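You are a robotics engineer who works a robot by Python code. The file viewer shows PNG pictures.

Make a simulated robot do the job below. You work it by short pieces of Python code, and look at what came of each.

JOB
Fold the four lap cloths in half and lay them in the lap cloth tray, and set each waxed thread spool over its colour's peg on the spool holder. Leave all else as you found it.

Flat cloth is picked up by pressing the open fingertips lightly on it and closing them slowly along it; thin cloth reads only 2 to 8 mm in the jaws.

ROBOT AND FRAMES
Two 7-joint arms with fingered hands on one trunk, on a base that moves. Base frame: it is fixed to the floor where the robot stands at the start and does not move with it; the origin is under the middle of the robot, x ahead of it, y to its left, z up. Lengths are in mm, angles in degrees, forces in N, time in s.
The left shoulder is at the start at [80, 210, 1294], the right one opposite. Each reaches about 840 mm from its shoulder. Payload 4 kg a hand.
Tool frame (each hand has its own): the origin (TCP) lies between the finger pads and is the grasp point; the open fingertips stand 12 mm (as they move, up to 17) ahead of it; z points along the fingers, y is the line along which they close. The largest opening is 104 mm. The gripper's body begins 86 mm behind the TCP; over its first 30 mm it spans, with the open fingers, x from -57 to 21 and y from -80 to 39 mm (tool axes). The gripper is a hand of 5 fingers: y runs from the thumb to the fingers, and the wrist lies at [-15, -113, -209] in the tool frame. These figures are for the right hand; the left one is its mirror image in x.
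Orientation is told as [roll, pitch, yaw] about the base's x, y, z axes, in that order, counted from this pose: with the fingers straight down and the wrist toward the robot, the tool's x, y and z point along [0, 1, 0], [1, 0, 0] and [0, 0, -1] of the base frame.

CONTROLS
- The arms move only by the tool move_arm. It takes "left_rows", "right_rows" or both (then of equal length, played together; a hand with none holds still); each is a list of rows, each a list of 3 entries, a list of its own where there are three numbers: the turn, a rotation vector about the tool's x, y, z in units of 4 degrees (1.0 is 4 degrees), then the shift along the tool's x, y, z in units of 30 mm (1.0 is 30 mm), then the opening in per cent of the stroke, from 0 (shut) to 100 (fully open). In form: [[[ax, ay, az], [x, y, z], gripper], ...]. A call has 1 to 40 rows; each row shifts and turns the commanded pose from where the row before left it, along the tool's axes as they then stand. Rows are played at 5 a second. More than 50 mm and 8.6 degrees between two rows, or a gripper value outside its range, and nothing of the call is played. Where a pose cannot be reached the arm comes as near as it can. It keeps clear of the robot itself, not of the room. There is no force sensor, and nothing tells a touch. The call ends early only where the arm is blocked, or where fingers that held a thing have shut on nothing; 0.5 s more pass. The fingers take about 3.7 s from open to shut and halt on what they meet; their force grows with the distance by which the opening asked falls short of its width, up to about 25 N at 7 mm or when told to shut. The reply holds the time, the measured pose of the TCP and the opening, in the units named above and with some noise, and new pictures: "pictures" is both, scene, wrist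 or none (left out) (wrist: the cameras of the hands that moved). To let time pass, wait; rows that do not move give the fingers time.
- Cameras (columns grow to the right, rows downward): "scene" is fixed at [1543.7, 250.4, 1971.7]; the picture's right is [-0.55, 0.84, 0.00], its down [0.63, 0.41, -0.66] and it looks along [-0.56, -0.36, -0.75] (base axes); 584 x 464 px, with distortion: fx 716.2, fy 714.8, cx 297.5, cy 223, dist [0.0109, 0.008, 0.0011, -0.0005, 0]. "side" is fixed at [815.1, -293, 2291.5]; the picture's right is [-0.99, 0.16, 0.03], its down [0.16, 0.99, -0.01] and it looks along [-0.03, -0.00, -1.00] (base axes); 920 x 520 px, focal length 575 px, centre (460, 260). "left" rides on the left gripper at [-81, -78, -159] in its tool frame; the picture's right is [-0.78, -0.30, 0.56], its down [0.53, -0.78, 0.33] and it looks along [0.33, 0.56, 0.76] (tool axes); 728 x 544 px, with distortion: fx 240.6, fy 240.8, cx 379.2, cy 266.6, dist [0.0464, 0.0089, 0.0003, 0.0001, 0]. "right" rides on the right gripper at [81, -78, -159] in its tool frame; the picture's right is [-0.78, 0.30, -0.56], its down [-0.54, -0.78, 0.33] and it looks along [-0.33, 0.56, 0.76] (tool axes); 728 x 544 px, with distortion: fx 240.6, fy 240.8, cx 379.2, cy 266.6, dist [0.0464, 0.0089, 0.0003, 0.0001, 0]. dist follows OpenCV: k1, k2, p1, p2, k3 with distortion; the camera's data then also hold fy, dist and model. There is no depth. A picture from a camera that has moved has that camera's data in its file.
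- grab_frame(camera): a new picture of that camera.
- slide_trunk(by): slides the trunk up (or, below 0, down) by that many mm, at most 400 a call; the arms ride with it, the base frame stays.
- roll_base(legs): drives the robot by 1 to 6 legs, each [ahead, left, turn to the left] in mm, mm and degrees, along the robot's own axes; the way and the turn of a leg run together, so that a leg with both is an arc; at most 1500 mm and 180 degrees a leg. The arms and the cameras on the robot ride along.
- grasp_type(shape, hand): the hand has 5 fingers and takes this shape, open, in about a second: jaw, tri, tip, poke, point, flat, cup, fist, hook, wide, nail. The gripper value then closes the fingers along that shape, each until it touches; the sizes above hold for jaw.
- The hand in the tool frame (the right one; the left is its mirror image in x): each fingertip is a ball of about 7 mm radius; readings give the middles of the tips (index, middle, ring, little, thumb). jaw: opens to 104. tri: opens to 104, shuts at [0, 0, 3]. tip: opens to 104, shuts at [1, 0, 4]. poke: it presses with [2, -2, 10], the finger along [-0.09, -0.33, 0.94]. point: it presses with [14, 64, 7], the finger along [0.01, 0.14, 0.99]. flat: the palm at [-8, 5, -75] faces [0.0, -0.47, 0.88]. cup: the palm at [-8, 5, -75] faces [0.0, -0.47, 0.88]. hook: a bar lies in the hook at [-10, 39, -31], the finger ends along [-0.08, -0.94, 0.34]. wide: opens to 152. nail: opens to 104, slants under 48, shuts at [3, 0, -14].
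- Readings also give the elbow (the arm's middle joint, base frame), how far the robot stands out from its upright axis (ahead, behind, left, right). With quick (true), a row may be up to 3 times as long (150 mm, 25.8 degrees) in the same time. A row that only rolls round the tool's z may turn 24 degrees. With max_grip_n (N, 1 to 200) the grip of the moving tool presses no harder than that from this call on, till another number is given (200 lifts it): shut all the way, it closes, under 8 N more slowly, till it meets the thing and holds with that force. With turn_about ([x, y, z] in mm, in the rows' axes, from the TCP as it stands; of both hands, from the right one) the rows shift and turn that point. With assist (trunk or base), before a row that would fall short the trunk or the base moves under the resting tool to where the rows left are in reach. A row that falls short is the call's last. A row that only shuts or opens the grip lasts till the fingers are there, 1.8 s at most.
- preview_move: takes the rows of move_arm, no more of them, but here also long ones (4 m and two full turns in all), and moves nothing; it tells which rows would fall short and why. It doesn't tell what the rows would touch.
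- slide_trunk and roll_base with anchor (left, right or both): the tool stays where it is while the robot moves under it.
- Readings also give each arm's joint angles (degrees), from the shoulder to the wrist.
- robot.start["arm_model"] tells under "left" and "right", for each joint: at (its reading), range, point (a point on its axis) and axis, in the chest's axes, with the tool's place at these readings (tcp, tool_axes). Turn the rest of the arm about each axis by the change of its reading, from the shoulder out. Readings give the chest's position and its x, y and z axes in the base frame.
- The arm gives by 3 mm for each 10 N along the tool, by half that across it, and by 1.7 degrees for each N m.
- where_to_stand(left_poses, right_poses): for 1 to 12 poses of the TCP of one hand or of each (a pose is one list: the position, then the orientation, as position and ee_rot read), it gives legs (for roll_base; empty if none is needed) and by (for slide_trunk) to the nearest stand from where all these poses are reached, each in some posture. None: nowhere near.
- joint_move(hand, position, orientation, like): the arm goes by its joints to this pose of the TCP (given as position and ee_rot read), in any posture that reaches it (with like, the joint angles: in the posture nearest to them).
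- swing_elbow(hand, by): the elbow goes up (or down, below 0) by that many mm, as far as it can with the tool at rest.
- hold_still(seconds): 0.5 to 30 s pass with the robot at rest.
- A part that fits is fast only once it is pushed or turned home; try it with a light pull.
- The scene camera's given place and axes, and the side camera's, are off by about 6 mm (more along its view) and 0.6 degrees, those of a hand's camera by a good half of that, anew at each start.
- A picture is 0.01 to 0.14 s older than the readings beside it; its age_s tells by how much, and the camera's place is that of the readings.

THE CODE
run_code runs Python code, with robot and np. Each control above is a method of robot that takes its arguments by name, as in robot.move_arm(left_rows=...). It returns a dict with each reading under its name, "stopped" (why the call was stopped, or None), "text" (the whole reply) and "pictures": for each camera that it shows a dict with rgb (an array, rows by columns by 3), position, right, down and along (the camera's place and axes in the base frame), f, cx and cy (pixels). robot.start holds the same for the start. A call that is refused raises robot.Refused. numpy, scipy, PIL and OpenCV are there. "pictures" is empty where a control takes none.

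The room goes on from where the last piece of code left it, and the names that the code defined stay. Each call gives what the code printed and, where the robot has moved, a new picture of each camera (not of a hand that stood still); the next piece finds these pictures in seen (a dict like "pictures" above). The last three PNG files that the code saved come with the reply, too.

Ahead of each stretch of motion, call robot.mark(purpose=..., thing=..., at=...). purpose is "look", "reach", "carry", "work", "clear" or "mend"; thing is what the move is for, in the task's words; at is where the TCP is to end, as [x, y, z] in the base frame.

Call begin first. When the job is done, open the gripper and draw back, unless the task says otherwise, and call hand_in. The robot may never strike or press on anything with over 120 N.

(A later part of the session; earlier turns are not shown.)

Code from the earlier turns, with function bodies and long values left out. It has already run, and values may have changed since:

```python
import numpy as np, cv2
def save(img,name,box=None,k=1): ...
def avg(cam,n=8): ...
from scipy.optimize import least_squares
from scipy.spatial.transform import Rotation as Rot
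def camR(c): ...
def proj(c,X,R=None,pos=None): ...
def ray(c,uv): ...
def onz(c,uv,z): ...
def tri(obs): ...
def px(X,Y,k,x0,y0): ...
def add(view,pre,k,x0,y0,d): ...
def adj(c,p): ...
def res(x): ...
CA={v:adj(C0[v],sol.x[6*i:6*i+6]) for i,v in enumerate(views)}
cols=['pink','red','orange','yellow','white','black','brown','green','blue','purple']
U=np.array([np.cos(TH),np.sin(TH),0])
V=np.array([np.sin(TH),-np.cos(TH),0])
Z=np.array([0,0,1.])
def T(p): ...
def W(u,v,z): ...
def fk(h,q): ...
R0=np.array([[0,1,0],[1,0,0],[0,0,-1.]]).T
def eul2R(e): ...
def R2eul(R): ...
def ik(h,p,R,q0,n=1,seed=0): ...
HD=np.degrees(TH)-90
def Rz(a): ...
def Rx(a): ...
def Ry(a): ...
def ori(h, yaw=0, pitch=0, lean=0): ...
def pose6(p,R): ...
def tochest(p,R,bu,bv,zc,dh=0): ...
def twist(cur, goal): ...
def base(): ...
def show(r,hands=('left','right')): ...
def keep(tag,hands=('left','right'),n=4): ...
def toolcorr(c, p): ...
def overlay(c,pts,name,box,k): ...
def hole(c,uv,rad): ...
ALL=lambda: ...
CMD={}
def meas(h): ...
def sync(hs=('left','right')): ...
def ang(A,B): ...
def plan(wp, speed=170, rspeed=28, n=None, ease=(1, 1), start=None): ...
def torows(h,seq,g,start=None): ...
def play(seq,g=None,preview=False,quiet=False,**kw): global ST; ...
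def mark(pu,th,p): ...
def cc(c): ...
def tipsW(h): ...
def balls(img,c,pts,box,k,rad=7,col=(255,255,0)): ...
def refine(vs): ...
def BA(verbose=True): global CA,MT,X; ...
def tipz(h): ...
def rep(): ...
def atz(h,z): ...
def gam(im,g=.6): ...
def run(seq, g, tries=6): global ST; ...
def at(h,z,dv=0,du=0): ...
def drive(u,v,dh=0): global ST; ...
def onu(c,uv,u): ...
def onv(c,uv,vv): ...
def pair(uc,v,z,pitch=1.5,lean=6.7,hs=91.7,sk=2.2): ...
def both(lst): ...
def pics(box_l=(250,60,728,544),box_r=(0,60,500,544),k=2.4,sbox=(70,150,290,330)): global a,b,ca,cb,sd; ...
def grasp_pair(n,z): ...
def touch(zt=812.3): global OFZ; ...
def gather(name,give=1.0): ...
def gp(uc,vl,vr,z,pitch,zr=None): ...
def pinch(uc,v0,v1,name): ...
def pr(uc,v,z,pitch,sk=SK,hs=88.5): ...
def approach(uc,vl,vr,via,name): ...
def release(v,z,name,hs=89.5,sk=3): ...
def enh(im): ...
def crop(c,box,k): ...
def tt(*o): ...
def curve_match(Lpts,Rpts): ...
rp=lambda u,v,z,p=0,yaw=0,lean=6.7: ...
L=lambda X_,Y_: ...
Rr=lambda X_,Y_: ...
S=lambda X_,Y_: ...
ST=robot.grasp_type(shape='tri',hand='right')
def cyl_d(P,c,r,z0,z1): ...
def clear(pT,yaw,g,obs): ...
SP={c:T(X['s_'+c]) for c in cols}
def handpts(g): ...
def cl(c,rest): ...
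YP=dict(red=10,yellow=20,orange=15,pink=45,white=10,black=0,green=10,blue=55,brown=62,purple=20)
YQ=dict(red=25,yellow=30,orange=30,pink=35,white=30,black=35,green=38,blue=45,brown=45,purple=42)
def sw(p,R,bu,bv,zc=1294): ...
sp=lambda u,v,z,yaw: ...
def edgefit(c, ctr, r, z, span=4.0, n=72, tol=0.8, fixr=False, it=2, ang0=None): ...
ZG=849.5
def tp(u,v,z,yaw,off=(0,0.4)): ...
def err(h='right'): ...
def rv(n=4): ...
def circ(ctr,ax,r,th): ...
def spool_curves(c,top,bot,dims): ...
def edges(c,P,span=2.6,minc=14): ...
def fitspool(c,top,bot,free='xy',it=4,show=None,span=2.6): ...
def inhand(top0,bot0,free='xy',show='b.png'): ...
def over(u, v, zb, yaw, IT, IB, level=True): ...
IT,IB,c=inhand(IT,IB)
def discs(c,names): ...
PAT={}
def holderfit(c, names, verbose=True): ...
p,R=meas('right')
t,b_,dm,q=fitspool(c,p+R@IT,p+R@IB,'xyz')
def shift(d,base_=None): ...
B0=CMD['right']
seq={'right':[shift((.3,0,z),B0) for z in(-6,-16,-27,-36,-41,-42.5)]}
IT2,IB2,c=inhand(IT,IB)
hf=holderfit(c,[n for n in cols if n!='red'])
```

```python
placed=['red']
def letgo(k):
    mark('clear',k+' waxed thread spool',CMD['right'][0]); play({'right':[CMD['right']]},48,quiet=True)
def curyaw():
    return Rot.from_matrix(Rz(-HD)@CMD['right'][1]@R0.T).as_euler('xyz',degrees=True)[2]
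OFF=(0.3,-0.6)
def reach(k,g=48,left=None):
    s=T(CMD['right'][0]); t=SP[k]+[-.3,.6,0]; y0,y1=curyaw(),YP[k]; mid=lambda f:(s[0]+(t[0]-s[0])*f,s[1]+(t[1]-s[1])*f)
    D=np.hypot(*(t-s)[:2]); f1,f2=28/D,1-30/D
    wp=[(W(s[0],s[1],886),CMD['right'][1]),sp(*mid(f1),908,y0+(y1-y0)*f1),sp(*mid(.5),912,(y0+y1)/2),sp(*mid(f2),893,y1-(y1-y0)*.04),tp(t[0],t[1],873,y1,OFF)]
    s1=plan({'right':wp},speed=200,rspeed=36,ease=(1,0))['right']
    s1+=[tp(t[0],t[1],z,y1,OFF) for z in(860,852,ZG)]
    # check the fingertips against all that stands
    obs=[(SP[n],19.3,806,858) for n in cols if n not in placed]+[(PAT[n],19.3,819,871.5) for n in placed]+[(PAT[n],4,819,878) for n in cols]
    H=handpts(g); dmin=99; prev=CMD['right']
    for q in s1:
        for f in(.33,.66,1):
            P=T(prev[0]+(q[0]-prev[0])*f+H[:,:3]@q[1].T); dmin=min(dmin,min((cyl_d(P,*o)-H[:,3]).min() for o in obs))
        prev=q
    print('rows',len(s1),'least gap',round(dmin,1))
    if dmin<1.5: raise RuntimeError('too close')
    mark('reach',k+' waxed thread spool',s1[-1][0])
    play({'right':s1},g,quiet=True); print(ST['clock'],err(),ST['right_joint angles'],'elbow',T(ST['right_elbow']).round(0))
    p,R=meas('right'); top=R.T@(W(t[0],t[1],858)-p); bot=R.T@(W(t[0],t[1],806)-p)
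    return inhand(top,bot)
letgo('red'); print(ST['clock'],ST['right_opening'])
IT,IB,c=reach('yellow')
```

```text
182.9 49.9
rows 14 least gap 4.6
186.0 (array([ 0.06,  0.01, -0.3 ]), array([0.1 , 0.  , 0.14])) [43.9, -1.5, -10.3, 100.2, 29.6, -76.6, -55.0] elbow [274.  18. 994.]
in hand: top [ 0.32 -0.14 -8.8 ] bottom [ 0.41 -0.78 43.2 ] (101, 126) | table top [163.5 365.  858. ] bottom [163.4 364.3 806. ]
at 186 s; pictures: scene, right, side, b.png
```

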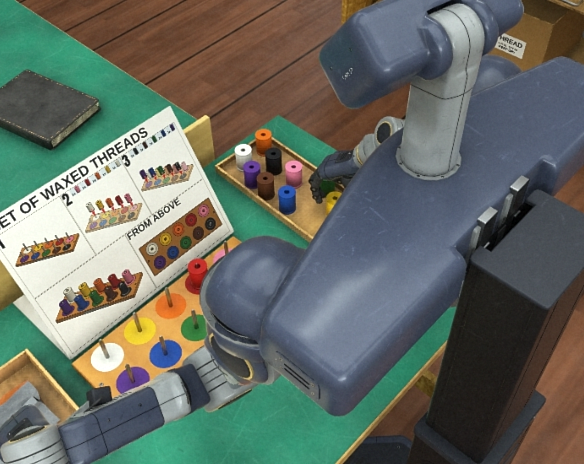

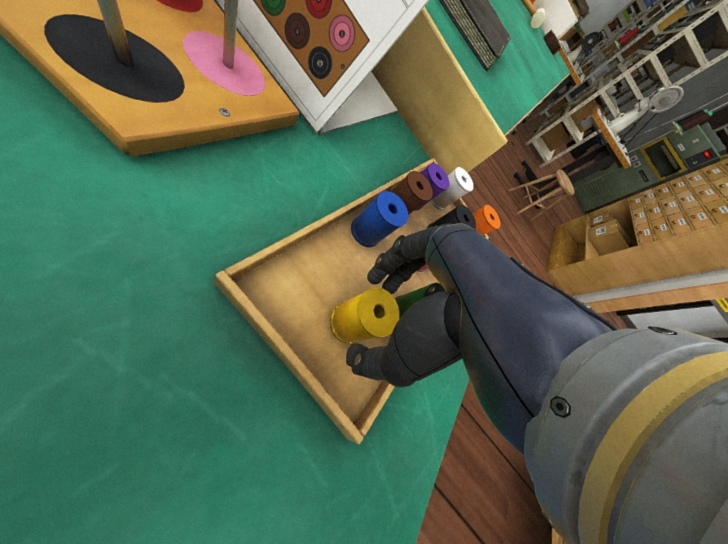

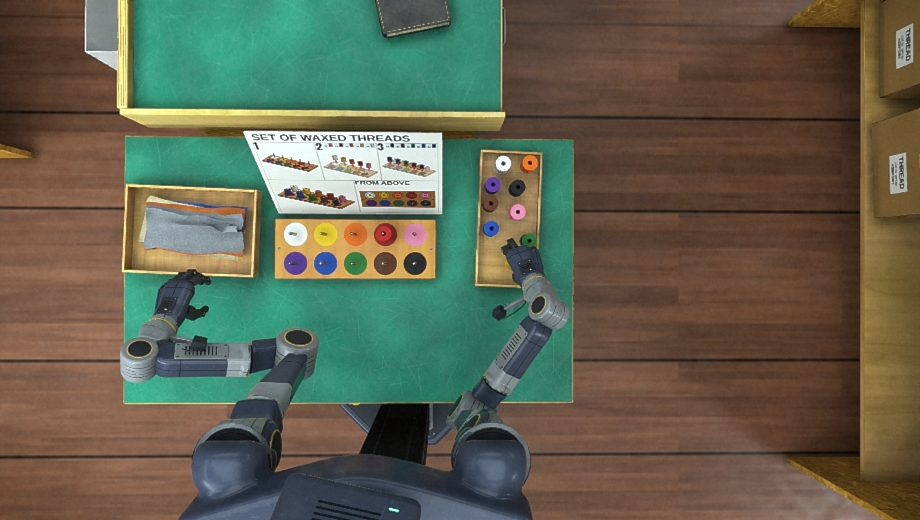

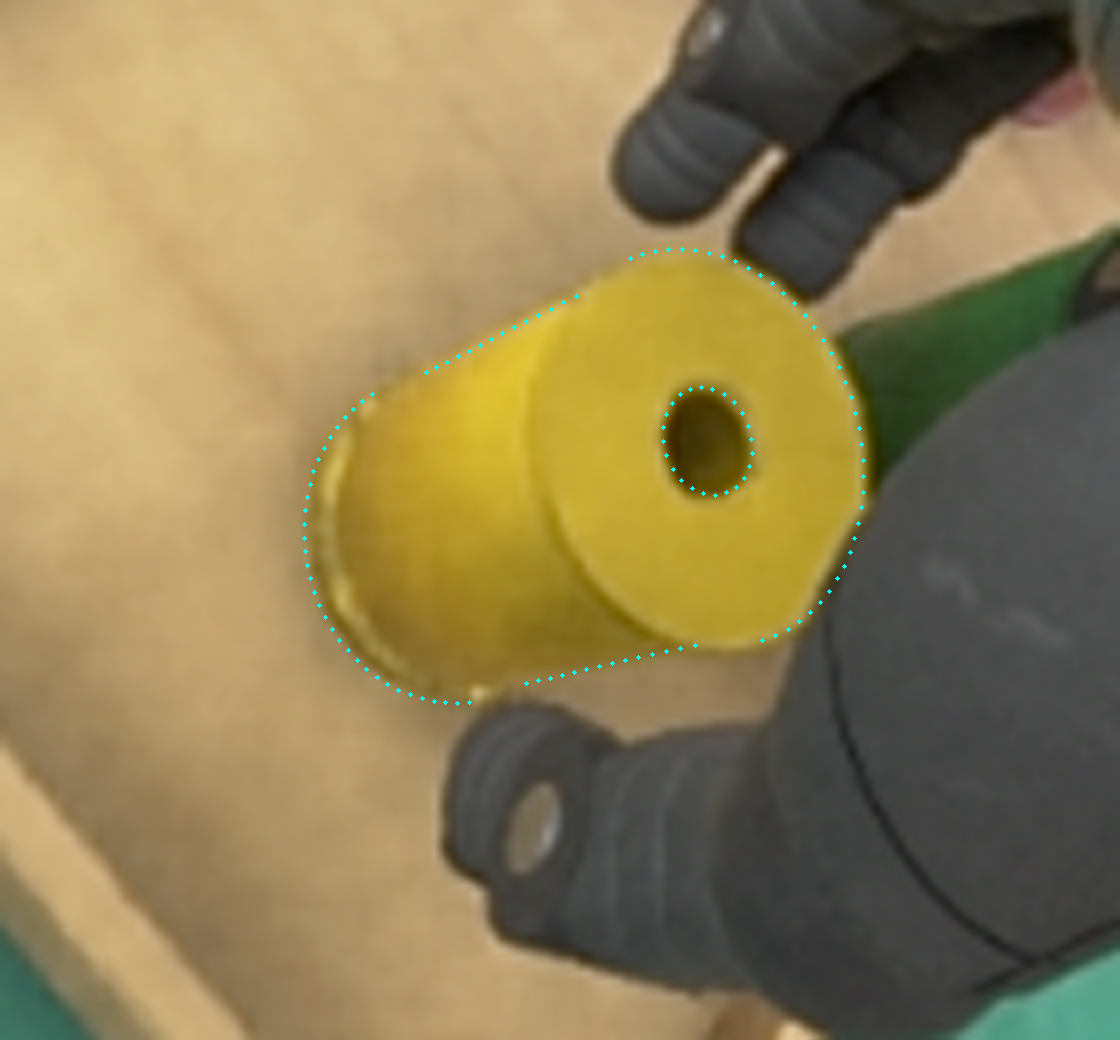

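```python
def grab(k,IT,IB):
    p,R=meas('right'); up=R.T@Z; bias=(IB-IT)-(-up*52)
    play({'right':[CMD['right']]},0,quiet=True,max_grip_n=8)
    it,ib,c=inhand(IT,IB,show=None); ib=ib-bias*[1,1,0]; print('  opening',ST['right_opening'],'foot',ib.round(2))
    if not 26<ST['right_opening']<36: raise RuntimeError('odd opening')
    return it,ib
def spoolgap(seq,IT,IB,k,start=None):
    obs=[(SP[n],19.3,806,858) for n in cols if n not in placed and n!=k]+[(PAT[n],19.3,819,871.5) for n in placed]+[(PAT[n],4,819,878) for n in cols]
    pts=[q[0]+q[1]@IB for q in [start or CMD['right']]+seq]; pts=T(np.array(pts)); t=np.linspace(0,len(pts)-1,len(pts)*6)
    P=np.stack([np.interp(t,range(len(pts)),pts[:,j]) for j in range(3)],1)
    from scipy.ndimage import uniform_filter1d
    P=np.r_[P,uniform_filter1d(P,9,axis=0,mode='nearest')]
    g=min(cyl_d(P,o[0],o[1]+19.3,0,o[3]).min() for o in obs)
    rim=P[(P[:,0]>256-9-19)&(P[:,0]<256+19)]; gr=(rim[:,2]-821).min() if len(rim) else 99
    return round(g,1),round(gr,1)
def carry(k,IT,IB,vz=852,go=True):
    p,R=CMD['right']; s=T(p+R@IB); t=PAT[k]+[-.4,0,0]; y0,y1=curyaw(),YQ[k]; D=np.hypot(*(t-s)[:2])
    m=lambda d,zb:over(s[0]+(t[0]-s[0])*d/D,s[1]+(t[1]-s[1])*d/D,zb,y0+(y1-y0)*min(1,d/(D-30)),IT,IB)
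    wp=[(p+Z*(vz-s[2]),R),m(14,878),m(70,894),m(D-45,896),m(D,884.5)]
    seq=plan({'right':wp},speed=195,rspeed=36)['right']; g=spoolgap(seq,IT,IB,k); print('rows',len(seq),'gaps',g)
    if min(g)<3.5 : raise RuntimeError('too close')
    if not go: return seq
    mark('carry',k+' waxed thread spool',W(t[0],t[1],863))
    play({'right':seq},0,quiet=True); print(ST['clock'],ST['right_opening'],err(),ST['right_joint angles'],'elbow',T(ST['right_elbow']).round(0))
    return lineup(k,IT,IB)
def lineup(k,IT,IB):
    it,ib,c=inhand(IT,IB); hf=holderfit(c,cols); p,R=meas('right')
    tip=T(hf(PAT[k]+[0,0,58.5])); base_=T(hf(PAT[k])); f1=T(p+R@IB); f2=T(p+R@ib)
    print('  peg tip',tip.round(2),'foot as gripped',f1.round(2),'as seen',f2.round(2),'top moved',(it-IT).round(2))
    return tip,base_,f1,f2
IT,IB=grab('yellow',IT,IB); LU=carry('yellow',IT,IB)
```

```text
in hand: top [-0.53 -0.34 -8.8 ] bottom [ 0.57 -0.95 43.2 ] (75, 117) | table top [162.8 365.1 858.1] bottom [163.5 364.1 806.1]
  opening 29.9 foot [ 0.48 -0.22 43.2 ]
rows 17 gaps (np.float64(6.5), np.float64(71.8))
191.8 29.0 (array([ 2.21,  0.13, -0.5 ]), array([-0.13,  0.22,  0.24])) [-20.8, 41.4, -44.5, 71.1, 6.9, -71.1, 34.7] elbow [ 310.  221. 1060.]
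in hand: top [ 0.09 -0.46 -8.81] bottom [-1.13 -0.7  43.23] (82, 116) | table top [641.9 437.2 936. ] bottom [640. 438. 884.]
  holder [ 0.72 -0.03 -0.83] [-0.16 -0.05  0.02] inliers 441 474
  peg tip [640.28 437.29 877.36] foot as gripped [641.62 437.64 884.  ] as seen [639.98 438.01 883.99] top moved [ 0.62 -0.12 -0.01]
at 192 s; pictures: scene, right, side, b.png
```

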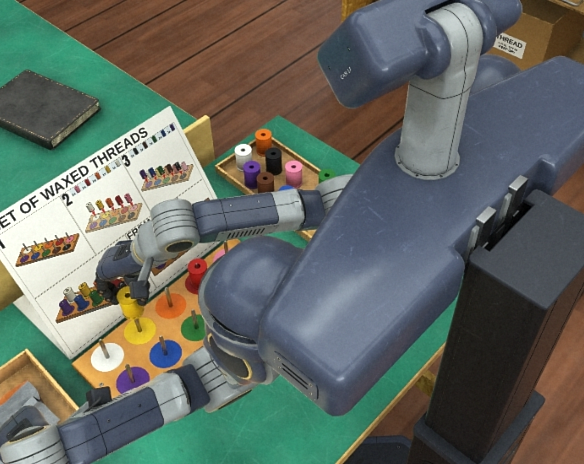

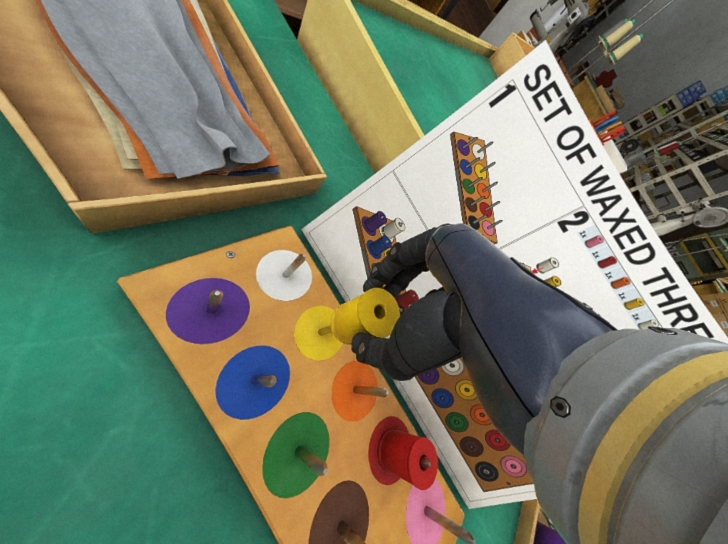

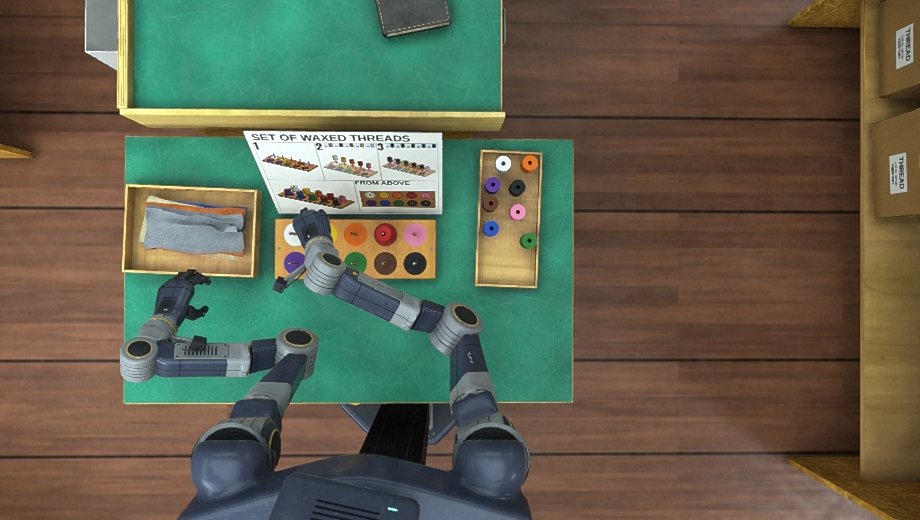

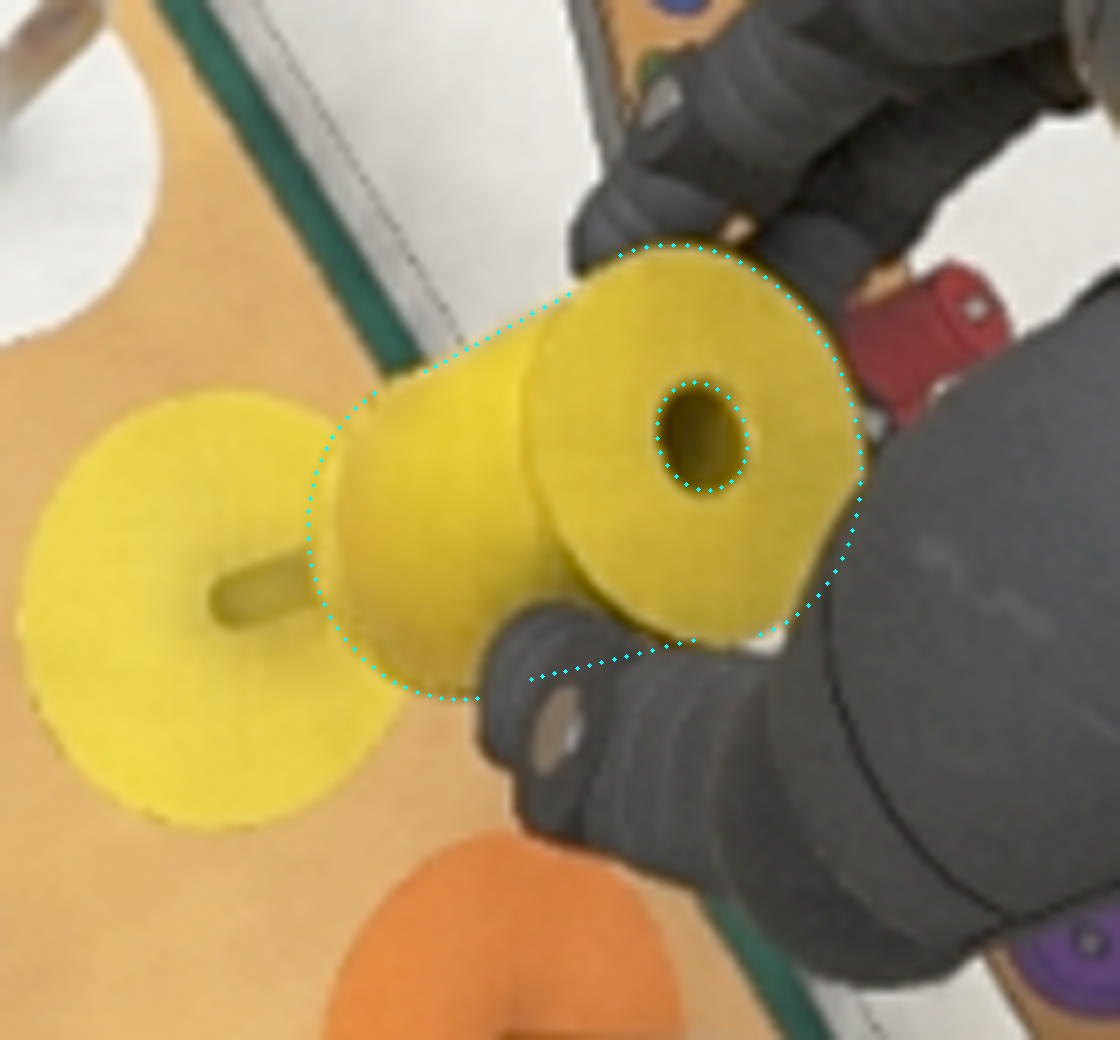

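```python
def insert(k,LU,d=None):
    tip,base_,f1,f2=LU; f=(f1+f2)/2; e=err()[0]
    if d is None: d=(tip-f)[:2]+0.45*e[:2]
    dz=(base_[2]+0.5)-f[2]; B0=CMD['right']; print('  shift',np.round(d,2),round(dz,1))
    zs=[-2.5,-7,-13,-22,-34,-47,dz+7,dz+1.5,dz]
    seq={'right':[shift((d[0]*(.8 if i==0 else 1),d[1]*(.8 if i==0 else 1),z),B0) for i,z in enumerate(zs)]}
    play(seq,0,quiet=True); print(ST['clock'],ST['right_opening'],err())
    it,ib,c=inhand(IT,IB,'xyz'); return it,c
save(gam(c['rgb'],.9),'a.png',(60,20,340,220),4)
sv=rv(); save(gam(sv['rgb'],.9),'a.png',(60,20,340,220),5)
it,c=insert('yellow',LU)
```

```text
shift [ 0.47 -0.47] -64.6
194.5 29.2 (array([ 1.39,  0.36, -0.37]), array([-0.13,  0.22,  0.24]))
in hand: top [-0.58  0.2  -8.13] bottom [-0.86  0.17 43.89] (67, 106) | table top [641.3 437.9 870.8] bottom [640.3 438.4 818.8]
at 194 s; pictures: scene, right, side, a.png, b.png
```

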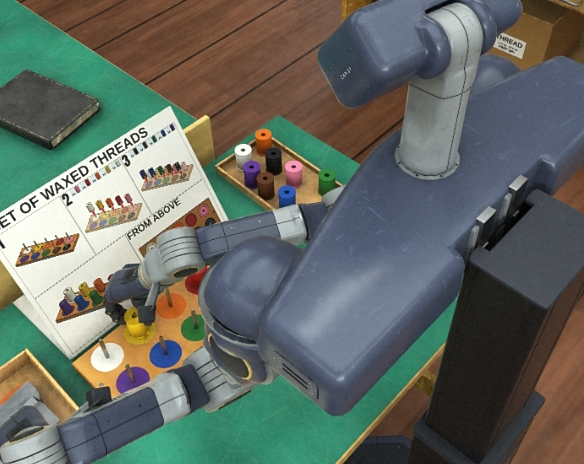

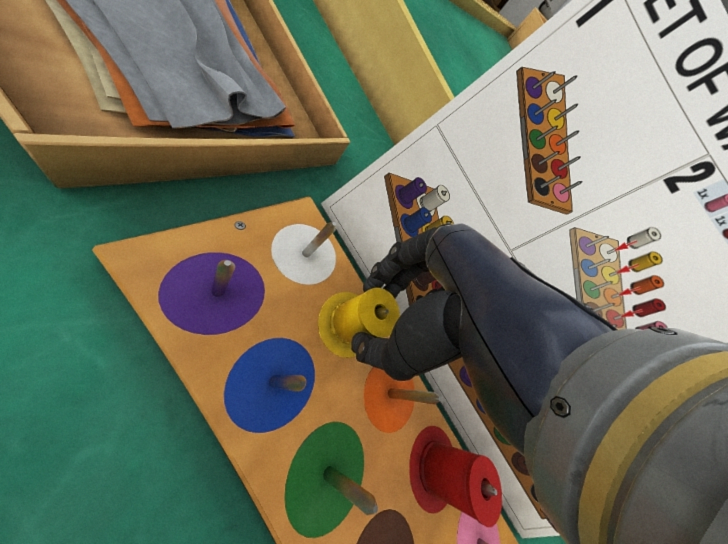

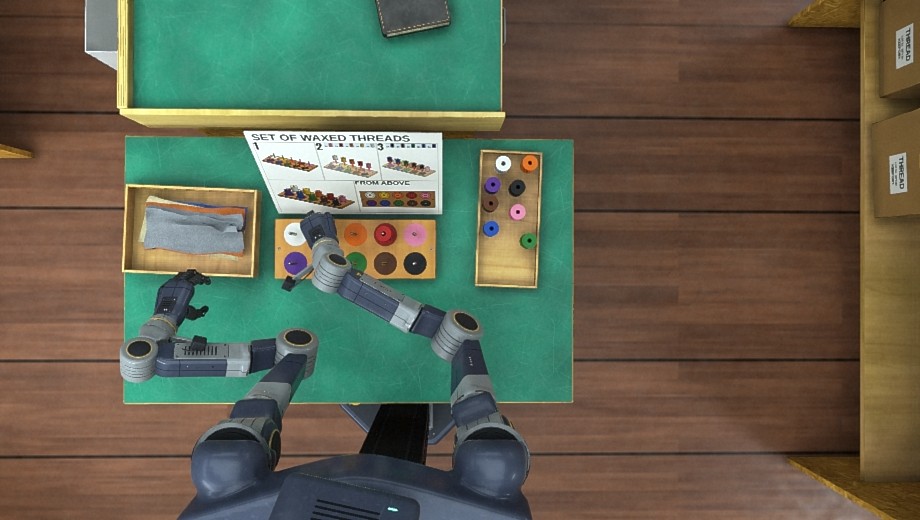

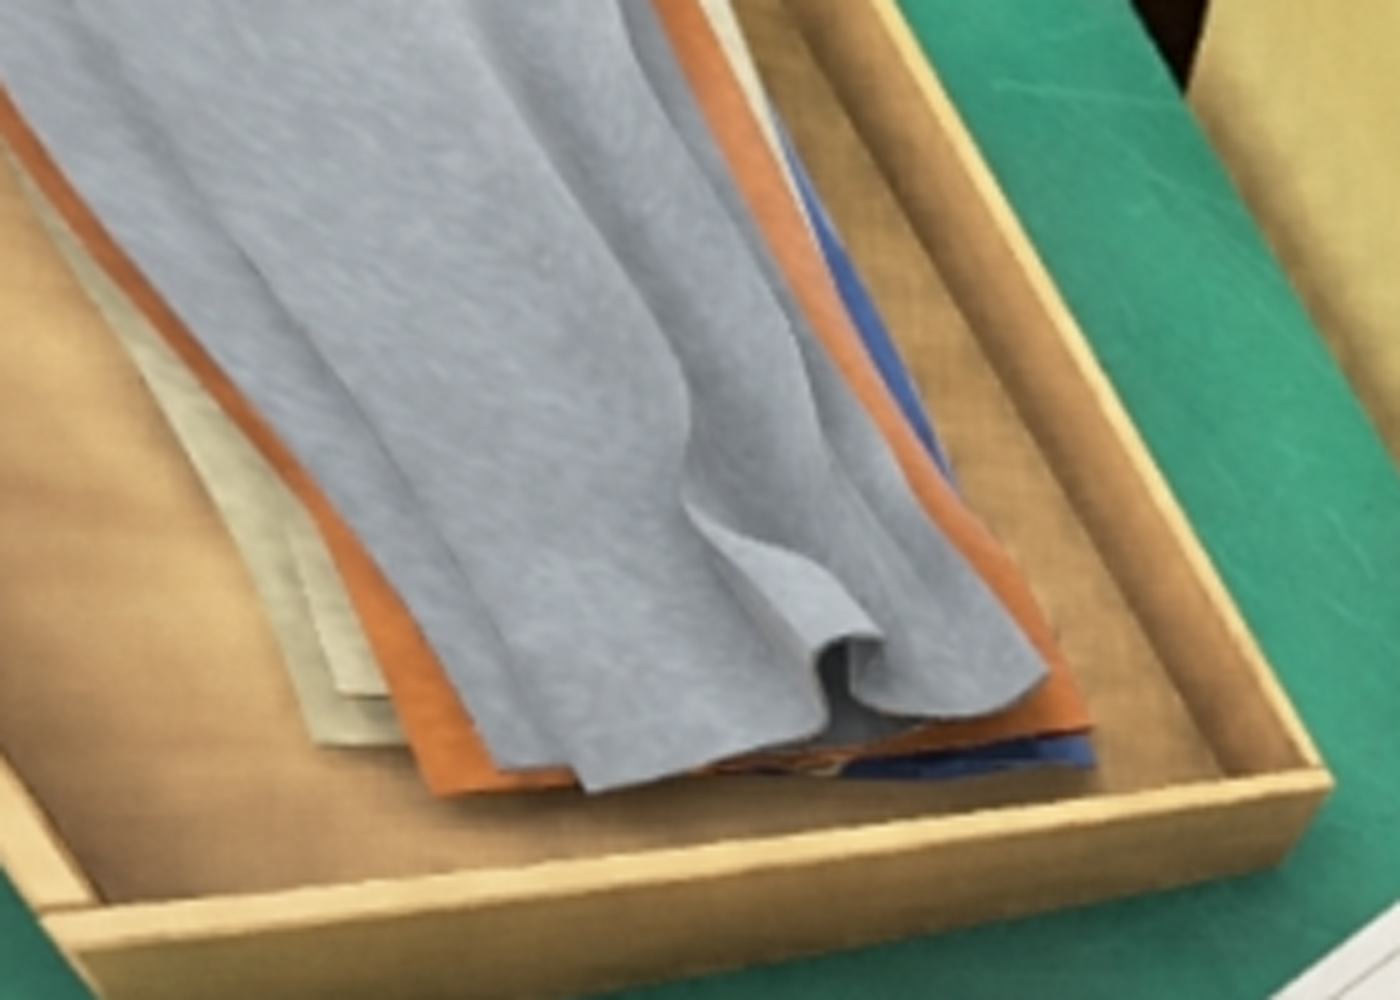

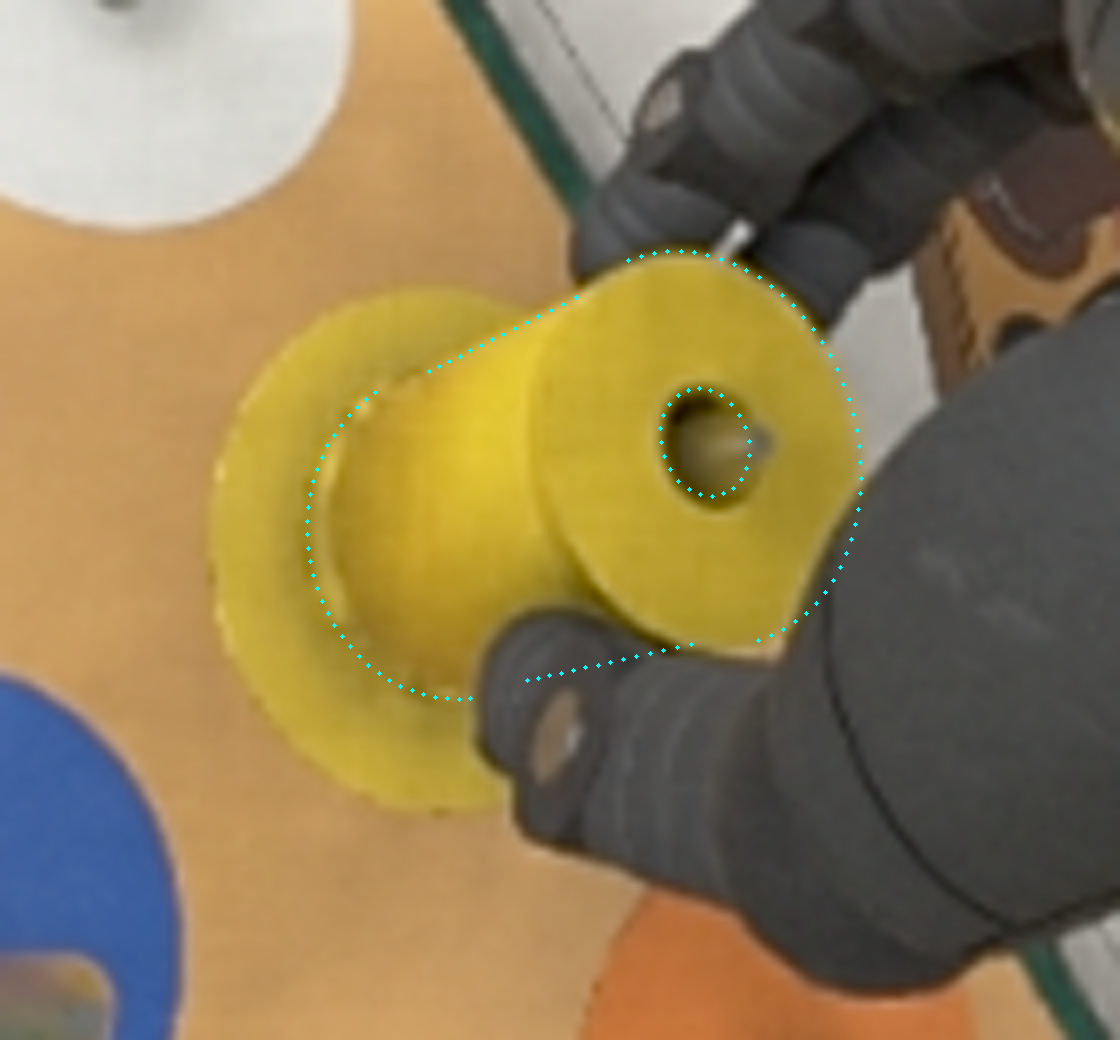

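```python
VY1,VY2=sv,c
def over(u,v,zb,yaw,IT,IB):
    R=ori('right',yaw); ax=(IB-IT)/np.linalg.norm(IB-IT); w=np.cross(ax,[0,0,1])
    if np.degrees(np.linalg.norm(w))>2: R=R@Rot.from_rotvec(w).as_matrix()
    return (W(u,v,zb)-R@IB,R)
letgo('yellow'); placed.append('yellow')
IT,IB,c=reach('orange')
```

```text
rows 19 least gap 4.6
200.8 (array([0.82, 0.2 , 0.1 ]), array([-0.1 , -0.1 ,  0.14])) [29.6, 47.0, -25.3, 38.8, 40.1, -51.7, -37.7] elbow [ 148.  216. 1076.]
in hand: top [ 0.19 -0.16 -8.4 ] bottom [ 0.22 -0.3  43.6 ] (117, 126) | table top [123.9 617.6 858. ] bottom [123.8 617.6 806. ]
at 201 s; pictures: scene, right, side, b.png
```

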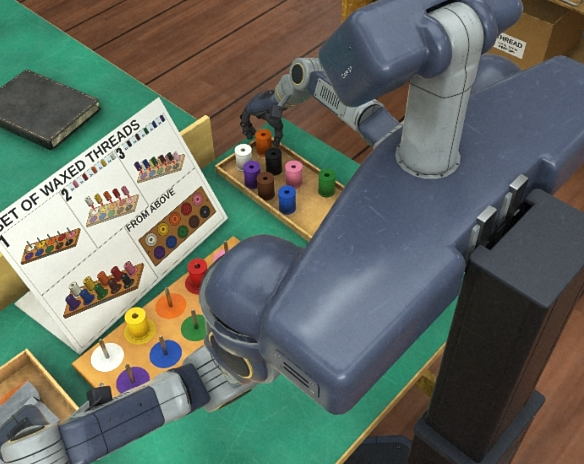

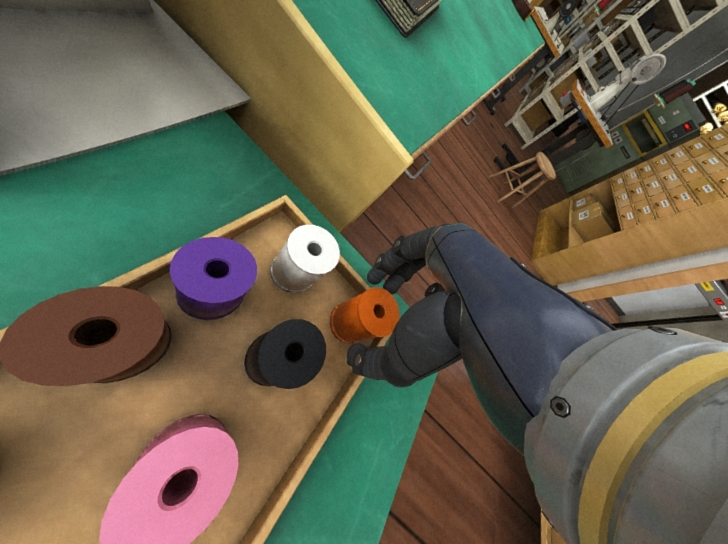

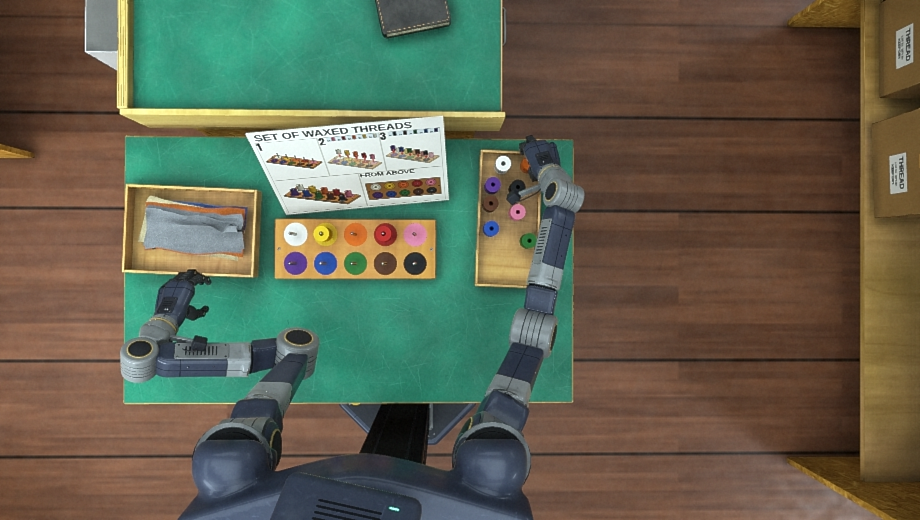

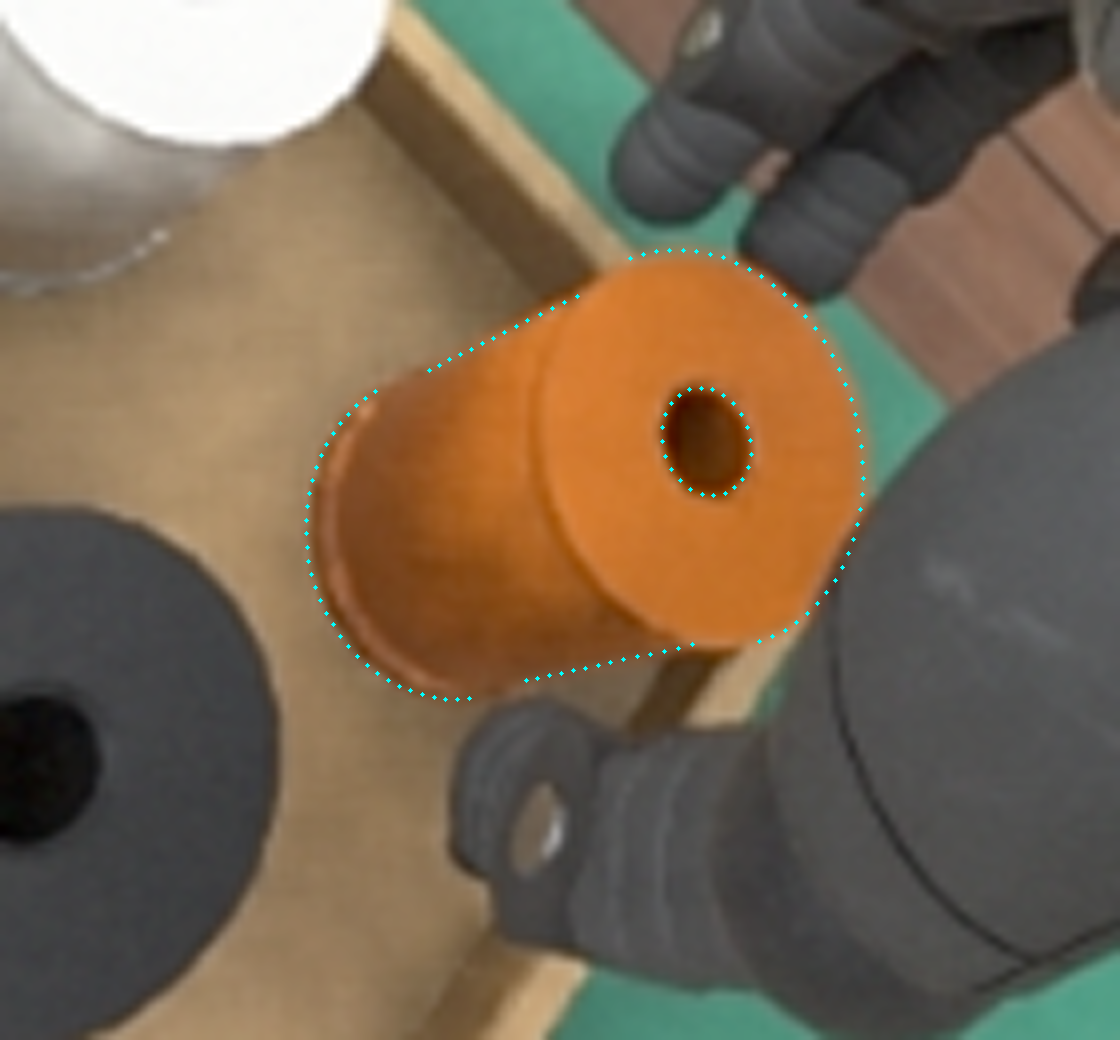

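```python
sd=avg('side',6); sc=avg('scene',4)
old=CA['side']
save(np.vstack([old['rgb'][105:235,230:470],sd['rgb'][105:235,230:470]]),'c.png',None,5)
save(np.hstack([CA['scene']['rgb'][90:380,0:260],sc['rgb'][90:380,0:260]]),'a.png',None,3)
save(gam(c['rgb'],.8),'b.png',(0,0,360,260),3.5)
```

```text
at 201 s; pictures: c.png, a.png, b.png
```

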